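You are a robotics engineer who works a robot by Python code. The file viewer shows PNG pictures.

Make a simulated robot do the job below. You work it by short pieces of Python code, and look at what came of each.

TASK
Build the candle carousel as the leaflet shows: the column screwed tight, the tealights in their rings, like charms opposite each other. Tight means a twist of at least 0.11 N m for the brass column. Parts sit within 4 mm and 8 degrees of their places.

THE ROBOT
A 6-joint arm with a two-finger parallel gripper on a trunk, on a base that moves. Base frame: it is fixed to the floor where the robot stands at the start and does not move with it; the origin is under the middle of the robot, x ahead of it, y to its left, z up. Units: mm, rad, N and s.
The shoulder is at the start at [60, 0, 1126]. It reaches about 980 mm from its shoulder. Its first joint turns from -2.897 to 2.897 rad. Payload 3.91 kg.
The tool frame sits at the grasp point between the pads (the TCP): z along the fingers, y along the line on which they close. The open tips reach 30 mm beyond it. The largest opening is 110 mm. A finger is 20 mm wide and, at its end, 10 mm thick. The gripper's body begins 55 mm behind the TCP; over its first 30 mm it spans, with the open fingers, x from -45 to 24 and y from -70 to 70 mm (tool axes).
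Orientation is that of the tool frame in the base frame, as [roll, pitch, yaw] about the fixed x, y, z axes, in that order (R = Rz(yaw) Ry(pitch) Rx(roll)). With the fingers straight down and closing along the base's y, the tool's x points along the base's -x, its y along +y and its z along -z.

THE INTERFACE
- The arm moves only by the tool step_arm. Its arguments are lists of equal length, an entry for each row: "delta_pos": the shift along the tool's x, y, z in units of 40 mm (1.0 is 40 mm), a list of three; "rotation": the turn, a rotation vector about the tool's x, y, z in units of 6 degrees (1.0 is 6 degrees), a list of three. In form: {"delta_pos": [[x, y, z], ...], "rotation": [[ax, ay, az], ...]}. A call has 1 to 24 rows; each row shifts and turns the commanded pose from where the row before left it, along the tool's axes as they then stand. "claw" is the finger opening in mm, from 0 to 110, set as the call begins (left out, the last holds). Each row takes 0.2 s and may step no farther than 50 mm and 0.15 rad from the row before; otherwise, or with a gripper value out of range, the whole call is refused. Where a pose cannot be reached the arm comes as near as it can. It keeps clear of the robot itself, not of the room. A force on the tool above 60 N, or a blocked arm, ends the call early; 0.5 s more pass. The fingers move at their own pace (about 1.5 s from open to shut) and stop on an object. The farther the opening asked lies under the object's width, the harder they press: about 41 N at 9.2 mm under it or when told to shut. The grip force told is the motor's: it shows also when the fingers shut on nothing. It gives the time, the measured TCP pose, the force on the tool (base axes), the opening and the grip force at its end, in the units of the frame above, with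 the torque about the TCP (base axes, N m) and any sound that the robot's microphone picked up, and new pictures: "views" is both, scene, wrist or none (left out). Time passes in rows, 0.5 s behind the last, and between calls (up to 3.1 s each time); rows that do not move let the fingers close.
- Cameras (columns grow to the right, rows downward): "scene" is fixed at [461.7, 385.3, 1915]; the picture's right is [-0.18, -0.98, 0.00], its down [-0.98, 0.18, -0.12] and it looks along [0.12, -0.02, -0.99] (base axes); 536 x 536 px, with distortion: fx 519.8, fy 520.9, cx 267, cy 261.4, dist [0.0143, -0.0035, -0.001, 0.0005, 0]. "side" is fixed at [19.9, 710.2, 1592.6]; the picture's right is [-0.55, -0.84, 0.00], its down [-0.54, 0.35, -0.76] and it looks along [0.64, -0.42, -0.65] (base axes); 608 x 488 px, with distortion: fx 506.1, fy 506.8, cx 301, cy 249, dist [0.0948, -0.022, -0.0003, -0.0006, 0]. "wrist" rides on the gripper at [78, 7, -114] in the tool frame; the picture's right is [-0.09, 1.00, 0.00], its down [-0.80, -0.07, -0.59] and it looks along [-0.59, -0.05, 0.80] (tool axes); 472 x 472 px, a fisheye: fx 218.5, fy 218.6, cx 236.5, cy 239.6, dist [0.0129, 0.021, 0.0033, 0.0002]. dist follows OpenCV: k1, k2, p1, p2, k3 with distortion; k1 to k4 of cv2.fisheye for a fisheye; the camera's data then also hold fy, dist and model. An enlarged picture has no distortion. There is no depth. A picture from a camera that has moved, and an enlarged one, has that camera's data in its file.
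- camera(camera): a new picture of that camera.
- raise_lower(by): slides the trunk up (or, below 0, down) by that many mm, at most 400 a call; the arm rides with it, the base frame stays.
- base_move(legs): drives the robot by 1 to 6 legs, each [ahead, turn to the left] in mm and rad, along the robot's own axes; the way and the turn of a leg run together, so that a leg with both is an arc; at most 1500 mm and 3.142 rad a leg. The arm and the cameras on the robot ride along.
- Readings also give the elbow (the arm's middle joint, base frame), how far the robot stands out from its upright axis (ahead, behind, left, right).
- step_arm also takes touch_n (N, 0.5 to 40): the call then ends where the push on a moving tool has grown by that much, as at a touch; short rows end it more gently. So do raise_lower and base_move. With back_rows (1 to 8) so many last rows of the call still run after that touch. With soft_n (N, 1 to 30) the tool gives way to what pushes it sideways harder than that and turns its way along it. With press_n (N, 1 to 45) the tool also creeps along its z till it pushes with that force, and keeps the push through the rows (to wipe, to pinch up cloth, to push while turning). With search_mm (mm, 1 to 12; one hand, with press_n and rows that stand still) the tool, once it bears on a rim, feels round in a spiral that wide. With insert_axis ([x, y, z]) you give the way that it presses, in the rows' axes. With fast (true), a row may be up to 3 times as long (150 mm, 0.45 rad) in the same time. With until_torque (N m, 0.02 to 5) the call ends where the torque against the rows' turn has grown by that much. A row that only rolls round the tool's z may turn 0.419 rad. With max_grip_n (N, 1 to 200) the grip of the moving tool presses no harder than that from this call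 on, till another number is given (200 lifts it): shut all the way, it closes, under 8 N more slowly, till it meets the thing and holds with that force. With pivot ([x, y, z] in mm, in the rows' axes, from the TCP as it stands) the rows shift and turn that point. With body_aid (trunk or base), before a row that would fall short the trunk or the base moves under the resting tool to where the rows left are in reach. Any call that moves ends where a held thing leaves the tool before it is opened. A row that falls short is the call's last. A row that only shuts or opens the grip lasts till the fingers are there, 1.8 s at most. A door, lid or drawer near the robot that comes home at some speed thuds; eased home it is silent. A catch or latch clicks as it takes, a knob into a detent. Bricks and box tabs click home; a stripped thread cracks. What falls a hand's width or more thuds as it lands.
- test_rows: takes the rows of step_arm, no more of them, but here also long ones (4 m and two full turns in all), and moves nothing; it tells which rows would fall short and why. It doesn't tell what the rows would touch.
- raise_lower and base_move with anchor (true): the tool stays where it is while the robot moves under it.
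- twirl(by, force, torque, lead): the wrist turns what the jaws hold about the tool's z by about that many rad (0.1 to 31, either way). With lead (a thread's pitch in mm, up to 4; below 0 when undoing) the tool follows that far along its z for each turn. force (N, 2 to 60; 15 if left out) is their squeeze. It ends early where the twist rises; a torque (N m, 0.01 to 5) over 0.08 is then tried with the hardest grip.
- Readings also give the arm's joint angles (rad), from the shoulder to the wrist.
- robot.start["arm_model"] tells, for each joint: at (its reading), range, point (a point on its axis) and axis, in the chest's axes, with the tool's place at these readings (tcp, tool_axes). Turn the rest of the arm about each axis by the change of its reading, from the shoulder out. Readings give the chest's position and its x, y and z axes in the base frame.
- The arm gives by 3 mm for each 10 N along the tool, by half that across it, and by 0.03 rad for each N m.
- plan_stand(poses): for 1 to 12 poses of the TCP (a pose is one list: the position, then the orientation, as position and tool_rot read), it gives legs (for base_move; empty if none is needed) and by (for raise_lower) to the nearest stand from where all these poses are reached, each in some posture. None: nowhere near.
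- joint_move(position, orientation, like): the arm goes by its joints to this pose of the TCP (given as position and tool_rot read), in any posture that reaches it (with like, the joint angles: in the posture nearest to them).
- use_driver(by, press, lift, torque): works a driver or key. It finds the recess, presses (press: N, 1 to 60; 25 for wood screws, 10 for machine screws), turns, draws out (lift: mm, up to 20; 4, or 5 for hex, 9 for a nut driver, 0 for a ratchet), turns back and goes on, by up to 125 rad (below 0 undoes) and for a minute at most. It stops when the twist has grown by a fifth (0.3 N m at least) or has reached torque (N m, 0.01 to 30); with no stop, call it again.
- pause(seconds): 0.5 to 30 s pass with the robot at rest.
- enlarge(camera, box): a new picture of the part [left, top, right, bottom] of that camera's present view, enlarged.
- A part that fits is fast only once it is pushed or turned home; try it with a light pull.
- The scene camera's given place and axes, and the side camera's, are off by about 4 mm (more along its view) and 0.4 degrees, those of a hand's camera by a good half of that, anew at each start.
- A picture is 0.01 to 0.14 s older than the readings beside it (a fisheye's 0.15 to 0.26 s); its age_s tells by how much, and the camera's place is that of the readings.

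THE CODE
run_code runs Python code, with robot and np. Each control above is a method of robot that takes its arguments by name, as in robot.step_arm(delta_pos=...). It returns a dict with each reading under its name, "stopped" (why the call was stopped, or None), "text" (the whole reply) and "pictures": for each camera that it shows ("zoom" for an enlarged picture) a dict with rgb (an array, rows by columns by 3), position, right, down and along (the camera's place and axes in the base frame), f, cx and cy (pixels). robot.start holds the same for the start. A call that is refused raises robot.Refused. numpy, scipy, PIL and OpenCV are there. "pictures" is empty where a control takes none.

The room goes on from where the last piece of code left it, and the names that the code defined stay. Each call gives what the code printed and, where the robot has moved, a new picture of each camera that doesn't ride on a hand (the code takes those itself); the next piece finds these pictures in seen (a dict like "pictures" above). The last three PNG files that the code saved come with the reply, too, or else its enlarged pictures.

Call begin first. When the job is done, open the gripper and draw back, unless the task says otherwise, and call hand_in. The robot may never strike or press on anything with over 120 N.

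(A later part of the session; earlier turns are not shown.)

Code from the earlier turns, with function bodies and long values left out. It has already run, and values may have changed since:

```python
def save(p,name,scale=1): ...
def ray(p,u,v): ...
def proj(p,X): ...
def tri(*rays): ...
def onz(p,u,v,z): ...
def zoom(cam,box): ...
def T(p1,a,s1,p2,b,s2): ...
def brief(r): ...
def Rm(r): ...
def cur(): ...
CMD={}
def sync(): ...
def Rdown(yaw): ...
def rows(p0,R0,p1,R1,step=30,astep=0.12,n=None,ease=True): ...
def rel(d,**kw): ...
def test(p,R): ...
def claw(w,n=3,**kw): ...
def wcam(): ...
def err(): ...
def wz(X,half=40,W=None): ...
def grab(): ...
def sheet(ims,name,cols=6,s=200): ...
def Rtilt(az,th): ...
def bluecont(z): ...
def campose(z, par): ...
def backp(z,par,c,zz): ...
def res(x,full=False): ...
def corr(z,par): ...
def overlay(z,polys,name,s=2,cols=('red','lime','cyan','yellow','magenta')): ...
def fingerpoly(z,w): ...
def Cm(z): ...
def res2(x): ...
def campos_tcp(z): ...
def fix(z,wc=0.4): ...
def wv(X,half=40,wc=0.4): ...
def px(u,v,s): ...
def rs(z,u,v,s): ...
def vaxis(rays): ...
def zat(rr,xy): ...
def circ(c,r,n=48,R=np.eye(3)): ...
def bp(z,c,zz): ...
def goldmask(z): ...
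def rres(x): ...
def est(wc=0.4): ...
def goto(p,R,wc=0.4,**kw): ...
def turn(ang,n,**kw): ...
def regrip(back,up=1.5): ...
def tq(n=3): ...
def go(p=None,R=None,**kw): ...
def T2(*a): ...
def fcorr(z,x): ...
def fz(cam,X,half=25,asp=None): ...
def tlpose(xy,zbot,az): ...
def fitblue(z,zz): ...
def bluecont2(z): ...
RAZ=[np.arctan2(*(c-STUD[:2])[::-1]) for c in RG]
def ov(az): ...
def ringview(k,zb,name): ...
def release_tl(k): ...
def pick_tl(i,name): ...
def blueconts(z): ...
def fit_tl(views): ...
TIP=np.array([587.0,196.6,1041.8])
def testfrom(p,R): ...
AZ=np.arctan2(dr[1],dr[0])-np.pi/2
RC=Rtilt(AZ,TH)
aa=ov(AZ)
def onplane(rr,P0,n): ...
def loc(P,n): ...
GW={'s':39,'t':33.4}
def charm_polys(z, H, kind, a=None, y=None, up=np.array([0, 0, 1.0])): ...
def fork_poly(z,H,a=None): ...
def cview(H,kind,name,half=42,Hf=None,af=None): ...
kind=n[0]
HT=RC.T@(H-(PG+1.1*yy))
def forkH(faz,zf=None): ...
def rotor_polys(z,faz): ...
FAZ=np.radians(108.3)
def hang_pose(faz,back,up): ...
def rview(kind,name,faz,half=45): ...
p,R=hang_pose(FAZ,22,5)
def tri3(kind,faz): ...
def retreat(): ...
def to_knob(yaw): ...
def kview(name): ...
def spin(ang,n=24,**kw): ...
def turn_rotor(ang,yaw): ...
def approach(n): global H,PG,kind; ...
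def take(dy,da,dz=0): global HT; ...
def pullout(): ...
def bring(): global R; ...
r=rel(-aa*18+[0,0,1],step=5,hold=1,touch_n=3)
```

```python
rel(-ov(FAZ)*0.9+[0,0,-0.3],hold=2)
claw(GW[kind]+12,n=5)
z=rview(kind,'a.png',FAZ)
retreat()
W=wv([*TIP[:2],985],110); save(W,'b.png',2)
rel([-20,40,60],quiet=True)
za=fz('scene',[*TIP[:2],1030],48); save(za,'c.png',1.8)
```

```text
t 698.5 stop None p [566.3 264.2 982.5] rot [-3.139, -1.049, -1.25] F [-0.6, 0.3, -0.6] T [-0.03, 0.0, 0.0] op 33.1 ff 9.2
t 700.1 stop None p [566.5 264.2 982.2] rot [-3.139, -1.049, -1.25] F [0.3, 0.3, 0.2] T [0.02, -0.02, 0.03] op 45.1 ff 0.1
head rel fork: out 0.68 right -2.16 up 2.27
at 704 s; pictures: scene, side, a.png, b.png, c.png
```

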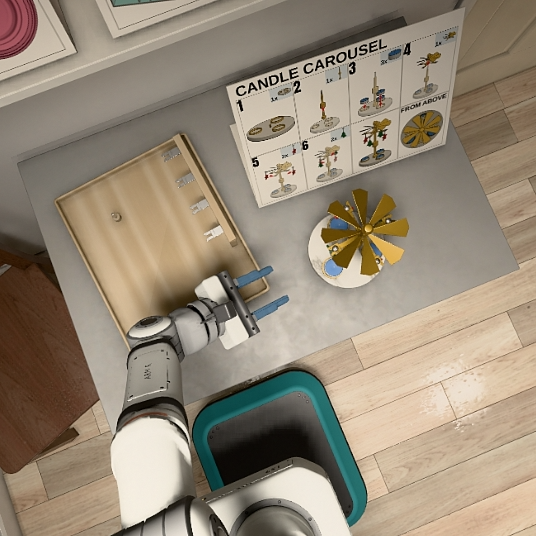

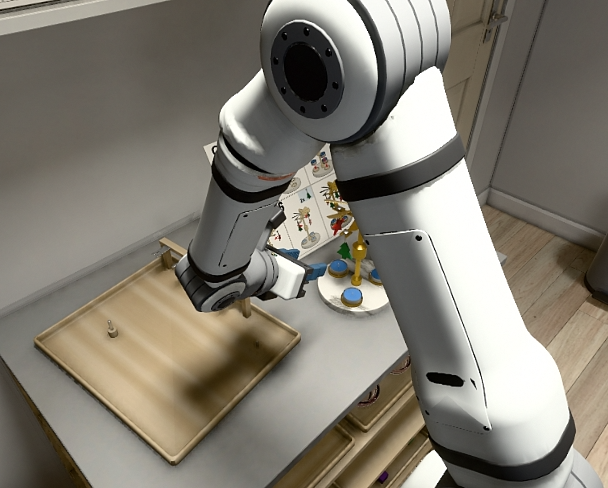

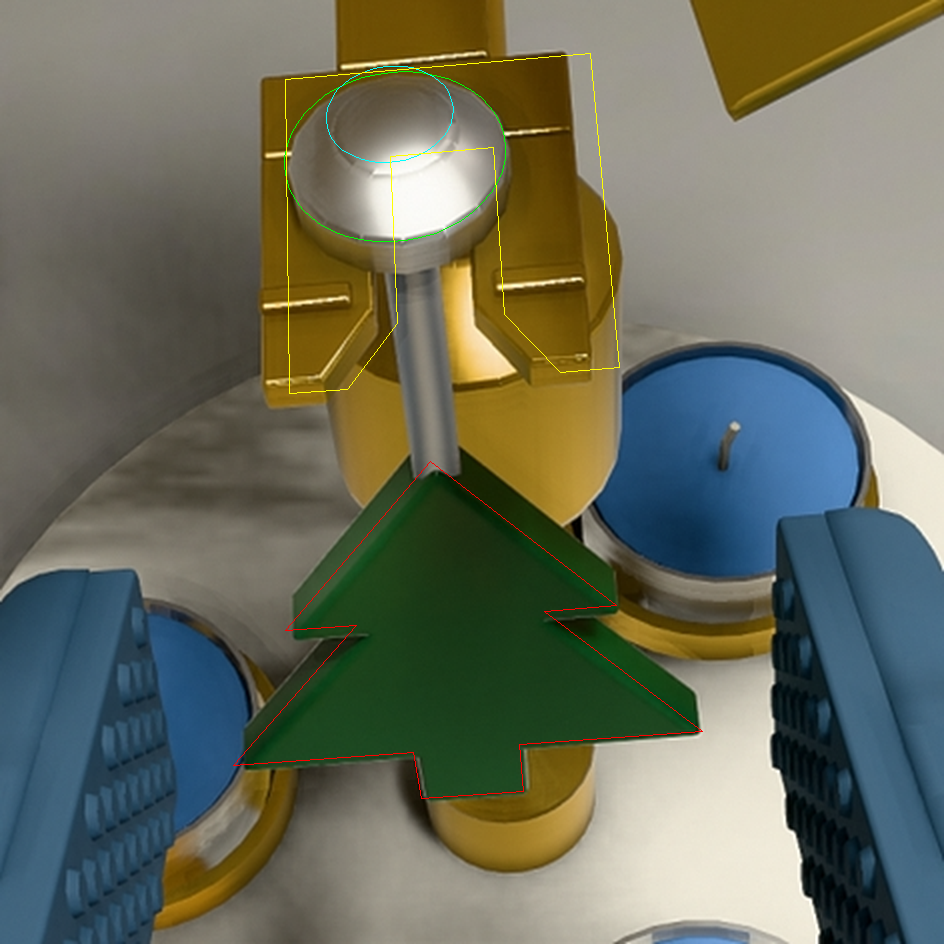

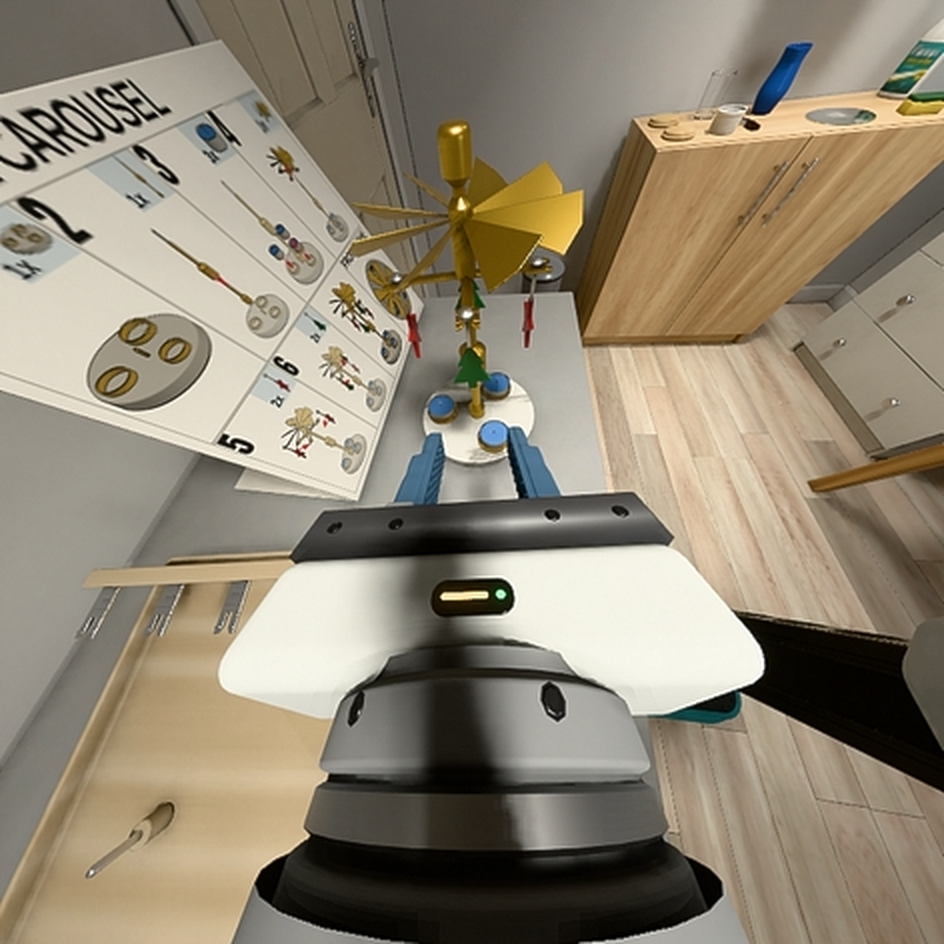

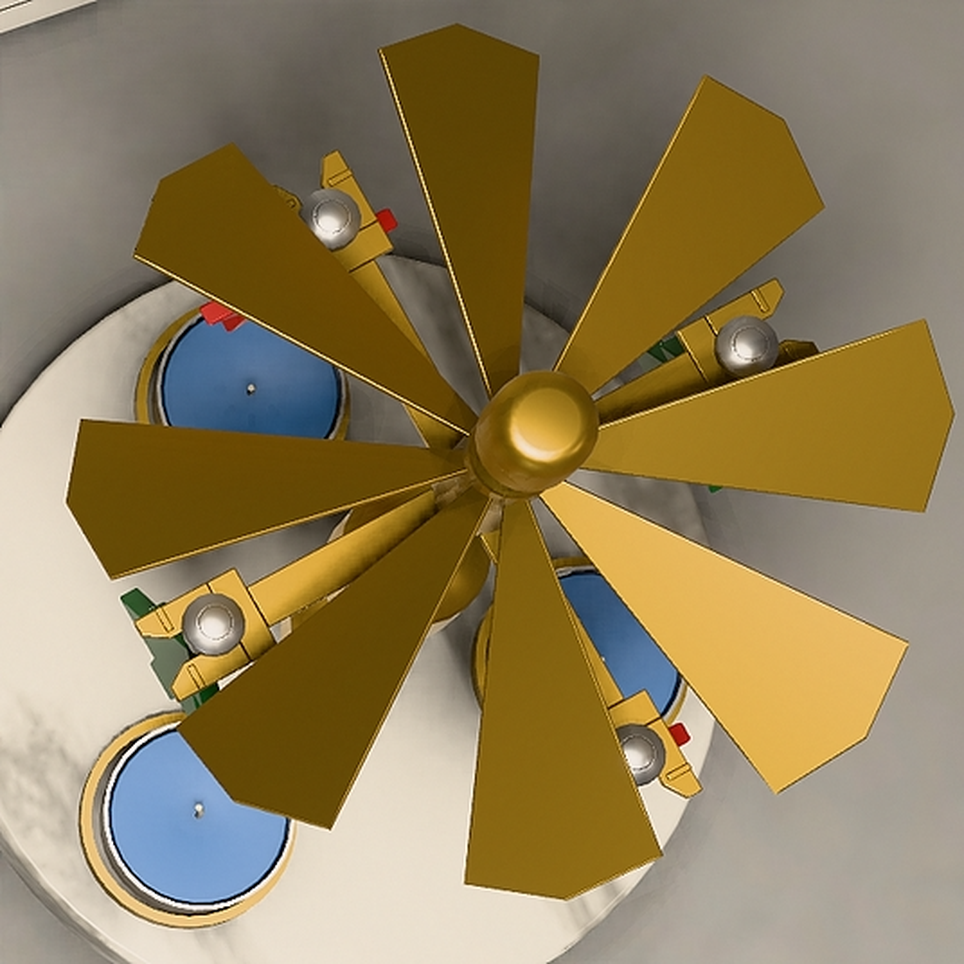

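```python
go([CMD['p'][0],CMD['p'][1],1150],Rtilt(AZ,np.radians(65)),quiet=True,claw=36)
go([470,60,1180],Rdown(0.6),quiet=True)
save(zoom('scene',[352,105,402,175]),'a.png',1.6)
save(zoom('scene',[394,100,450,156]),'b.png',1.6)
save(fz('side',[*TIP[:2],975],85),'c.png',1.7)
```

```text
at 710 s; pictures: scene, side, a.png, b.png, c.png
```

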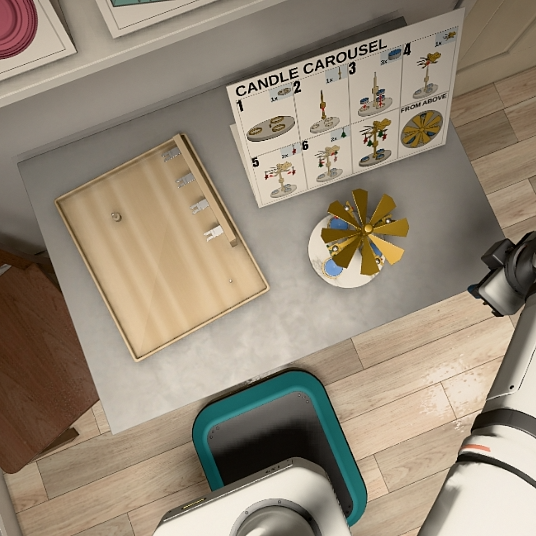

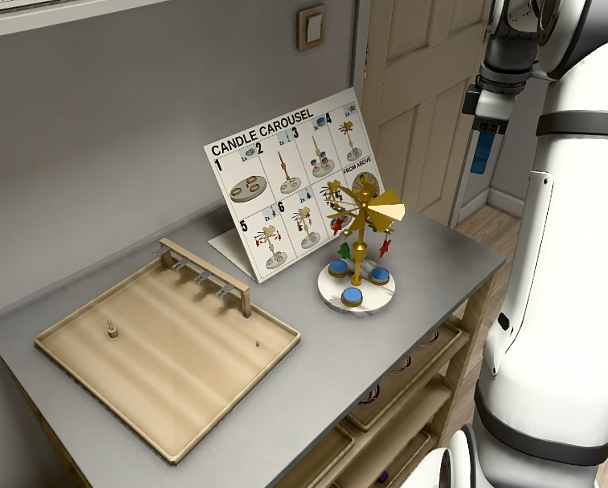

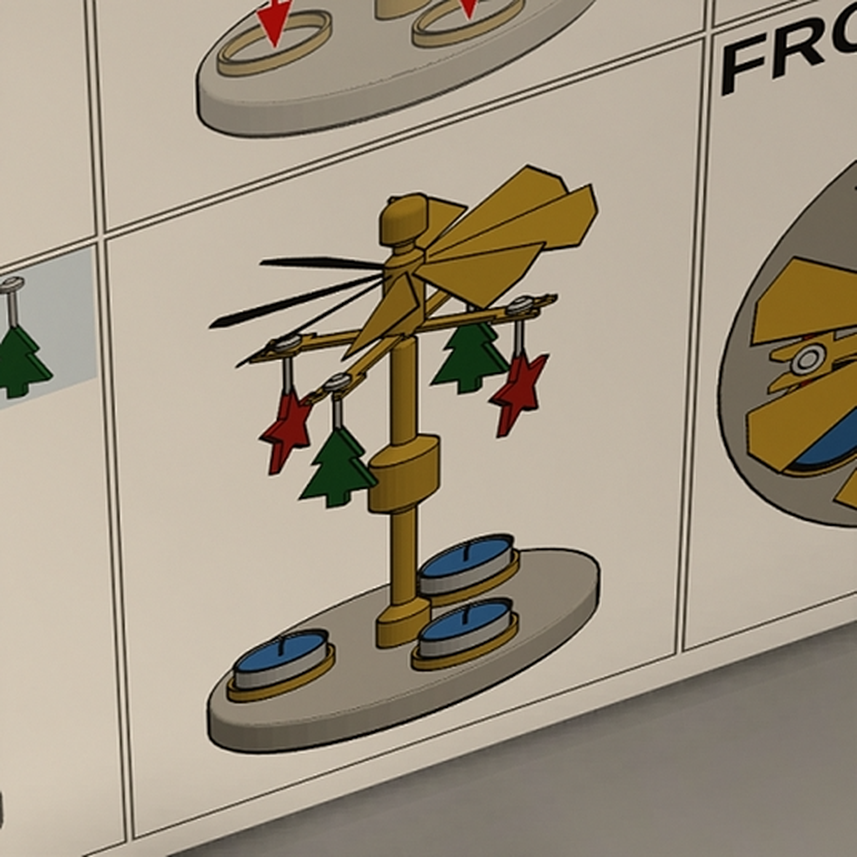

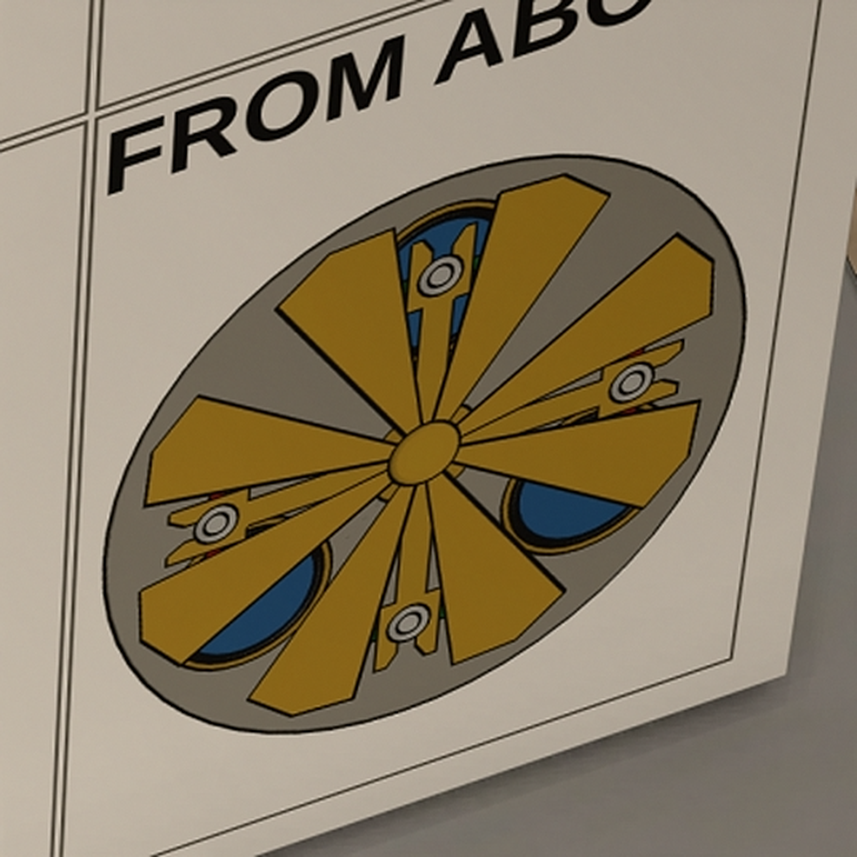

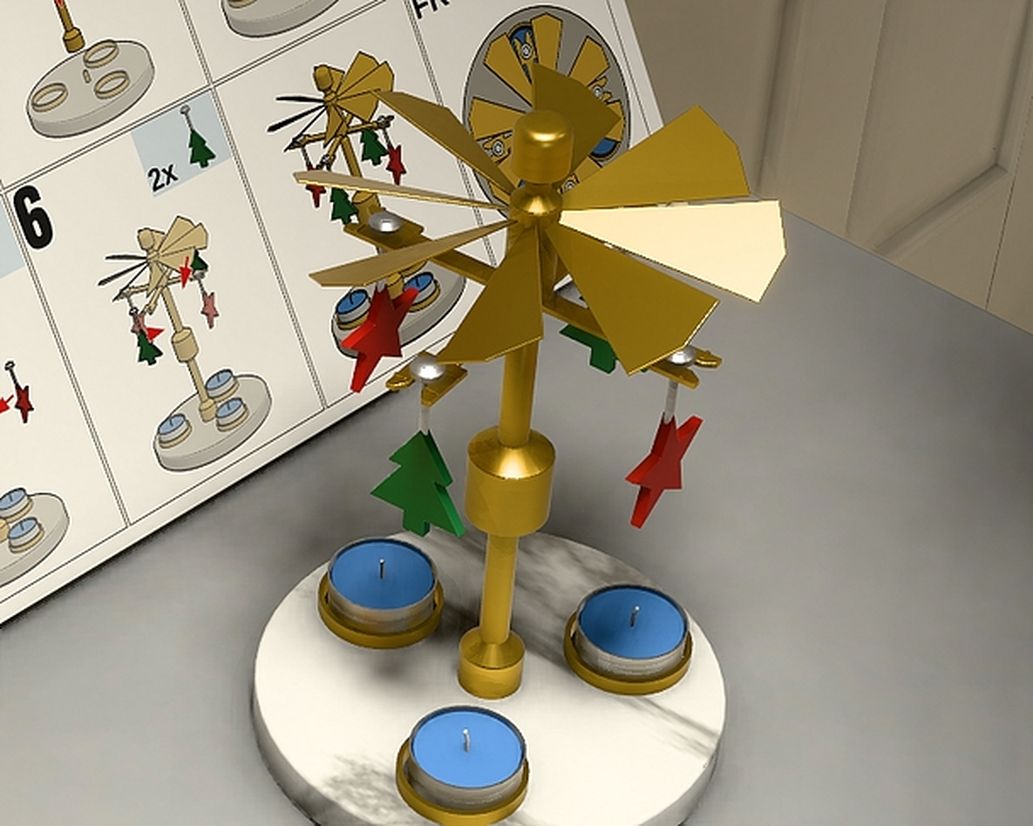

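```python
go([*TIP[:2],1165],Rdown(1.2),quiet=True)
goto([*TIP[:2],1128],Rdown(1.2),hold=2,step=12)
turn_rotor(np.radians(95.7),1.2)
rel([0,0,30],quiet=True)
go([470,60,1190],Rdown(0.0),quiet=True,claw=110)
r=robot.pause(seconds=4); brief(r)
za=fz('scene',[*TIP[:2],1000],52); overlay(za,rotor_polys(za,RAZ[0]),'a.png',1.8)
save(fz('side',[*TIP[:2],965],90),'b.png',1.7)
```

```text
t 713.2 stop None p [ 586.2  196.5 1128.1] rot [3.139, 0.001, -1.943] F [-0.3, -0.2, -0.3] T [0.0, 0.03, 0.02] op 35.5 ff 0.1
t 714.9 stop None p [ 587.7  197.2 1098.1] rot [-3.136, 0.002, -1.943] F [-0.1, -0.3, 0.0] T [-0.02, 0.0, -0.01] op 35.5 ff 0.1
t 718.6 stop None p [ 587.7  197.2 1098.3] rot [-3.136, 0.002, -1.943] F [0.2, -0.5, -0.2] T [0.0, -0.04, 0.02] op 17.2 ff 6.1
t 722.4 stop None p [ 586.1  196.4 1097.7] rot [-3.135, -0.001, -2.77] F [-0.6, 0.4, 0.7] T [0.01, 0.03, -0.03] op 17.2 ff 6.4
t 726.3 stop None p [ 586.   196.8 1097.7] rot [-3.141, 0.005, 2.675] F [-0.2, 0.3, -0.2] T [-0.05, 0.03, 0.0] op 17.2 ff 6.2
t 727.8 stop None p [ 585.9  196.7 1097.7] rot [-3.141, 0.005, 2.675] F [-0.8, -0.5, 0.5] T [-0.01, -0.02, -0.02] op 17.2 ff 6.3
t 729.2 stop None p [ 586.   196.7 1097.5] rot [-3.141, 0.005, 2.675] F [-0.1, -0.3, -1.0] T [-0.01, -0.01, 0.0] op 36.0 ff 0.1
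t 730.5 stop None p [ 588.6  196.9 1148.2] rot [-3.141, 0.005, 2.675] F [0.5, 0.8, -0.5] T [-0.01, -0.01, -0.02] op 36.0 ff 0.1
t 737.2 stop None p [ 468.9   61.2 1188.3] rot [-3.139, 0.008, -3.141] F [0.0, 0.5, 0.1] T [-0.02, 0.03, 0.02] op 109.7 ff 0.1
at 737 s; pictures: scene, side, a.png, b.png
```

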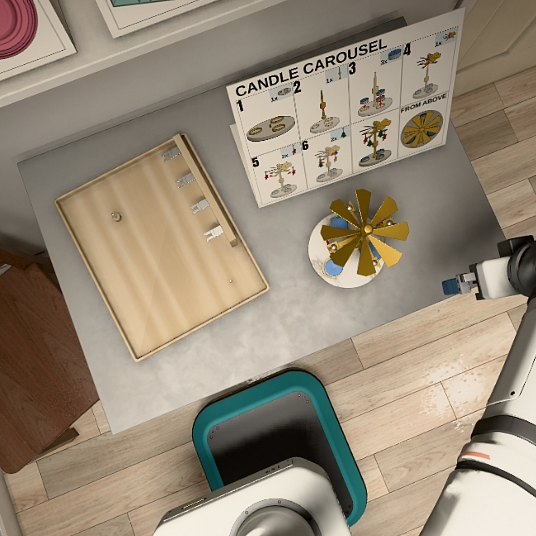

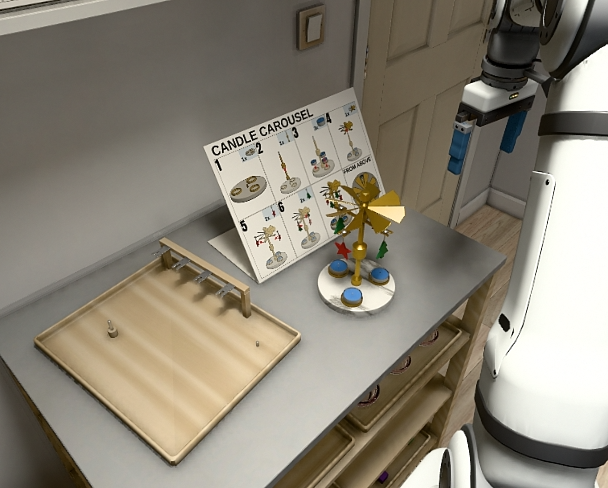

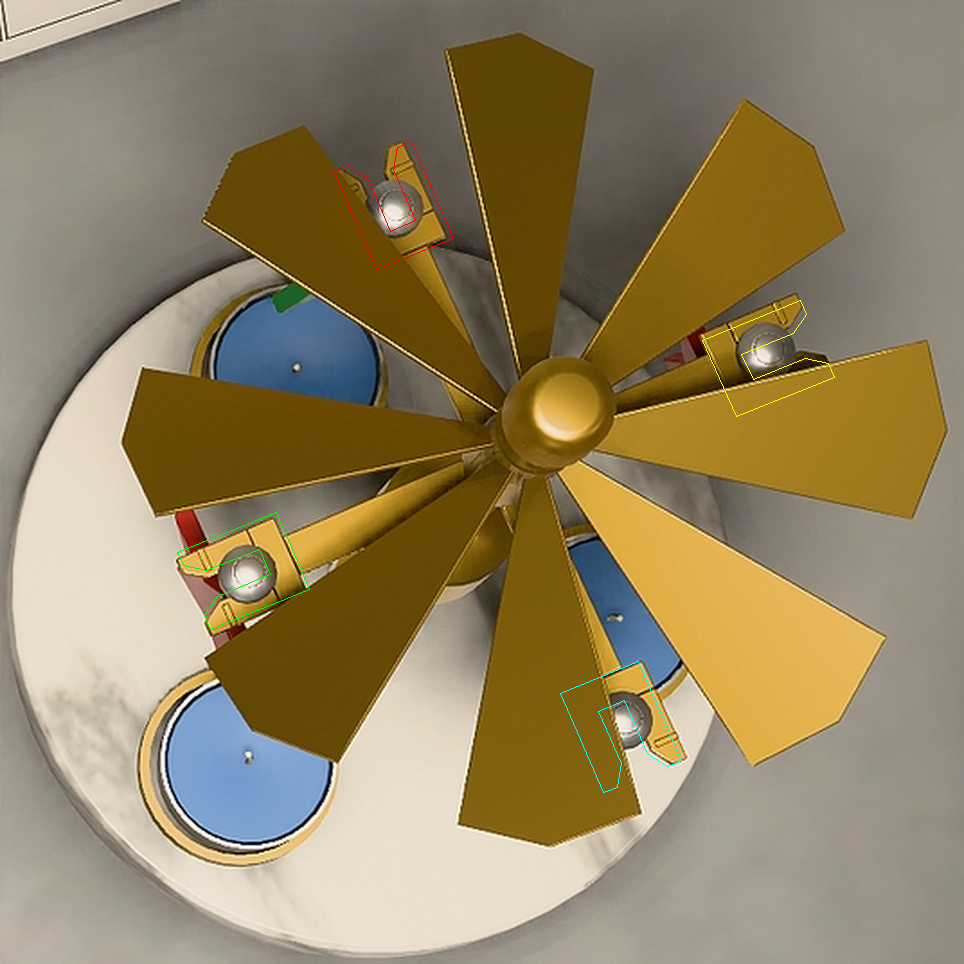

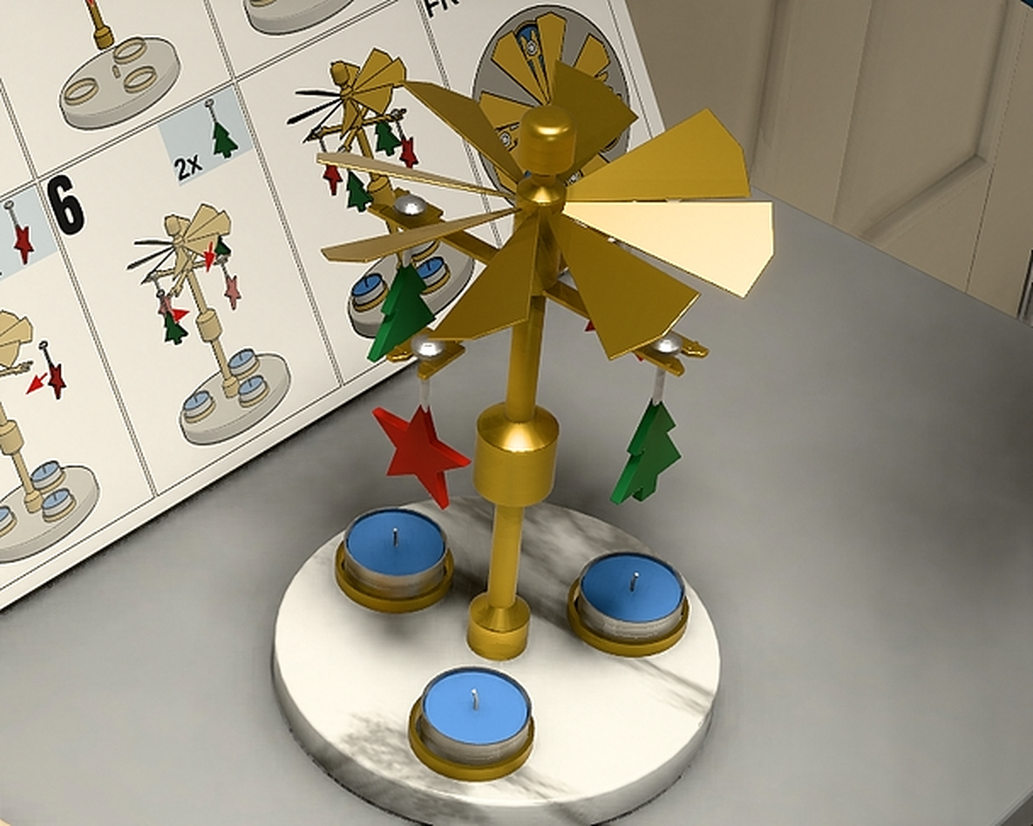

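Request:
hand_in()

```text
Handed in.
```

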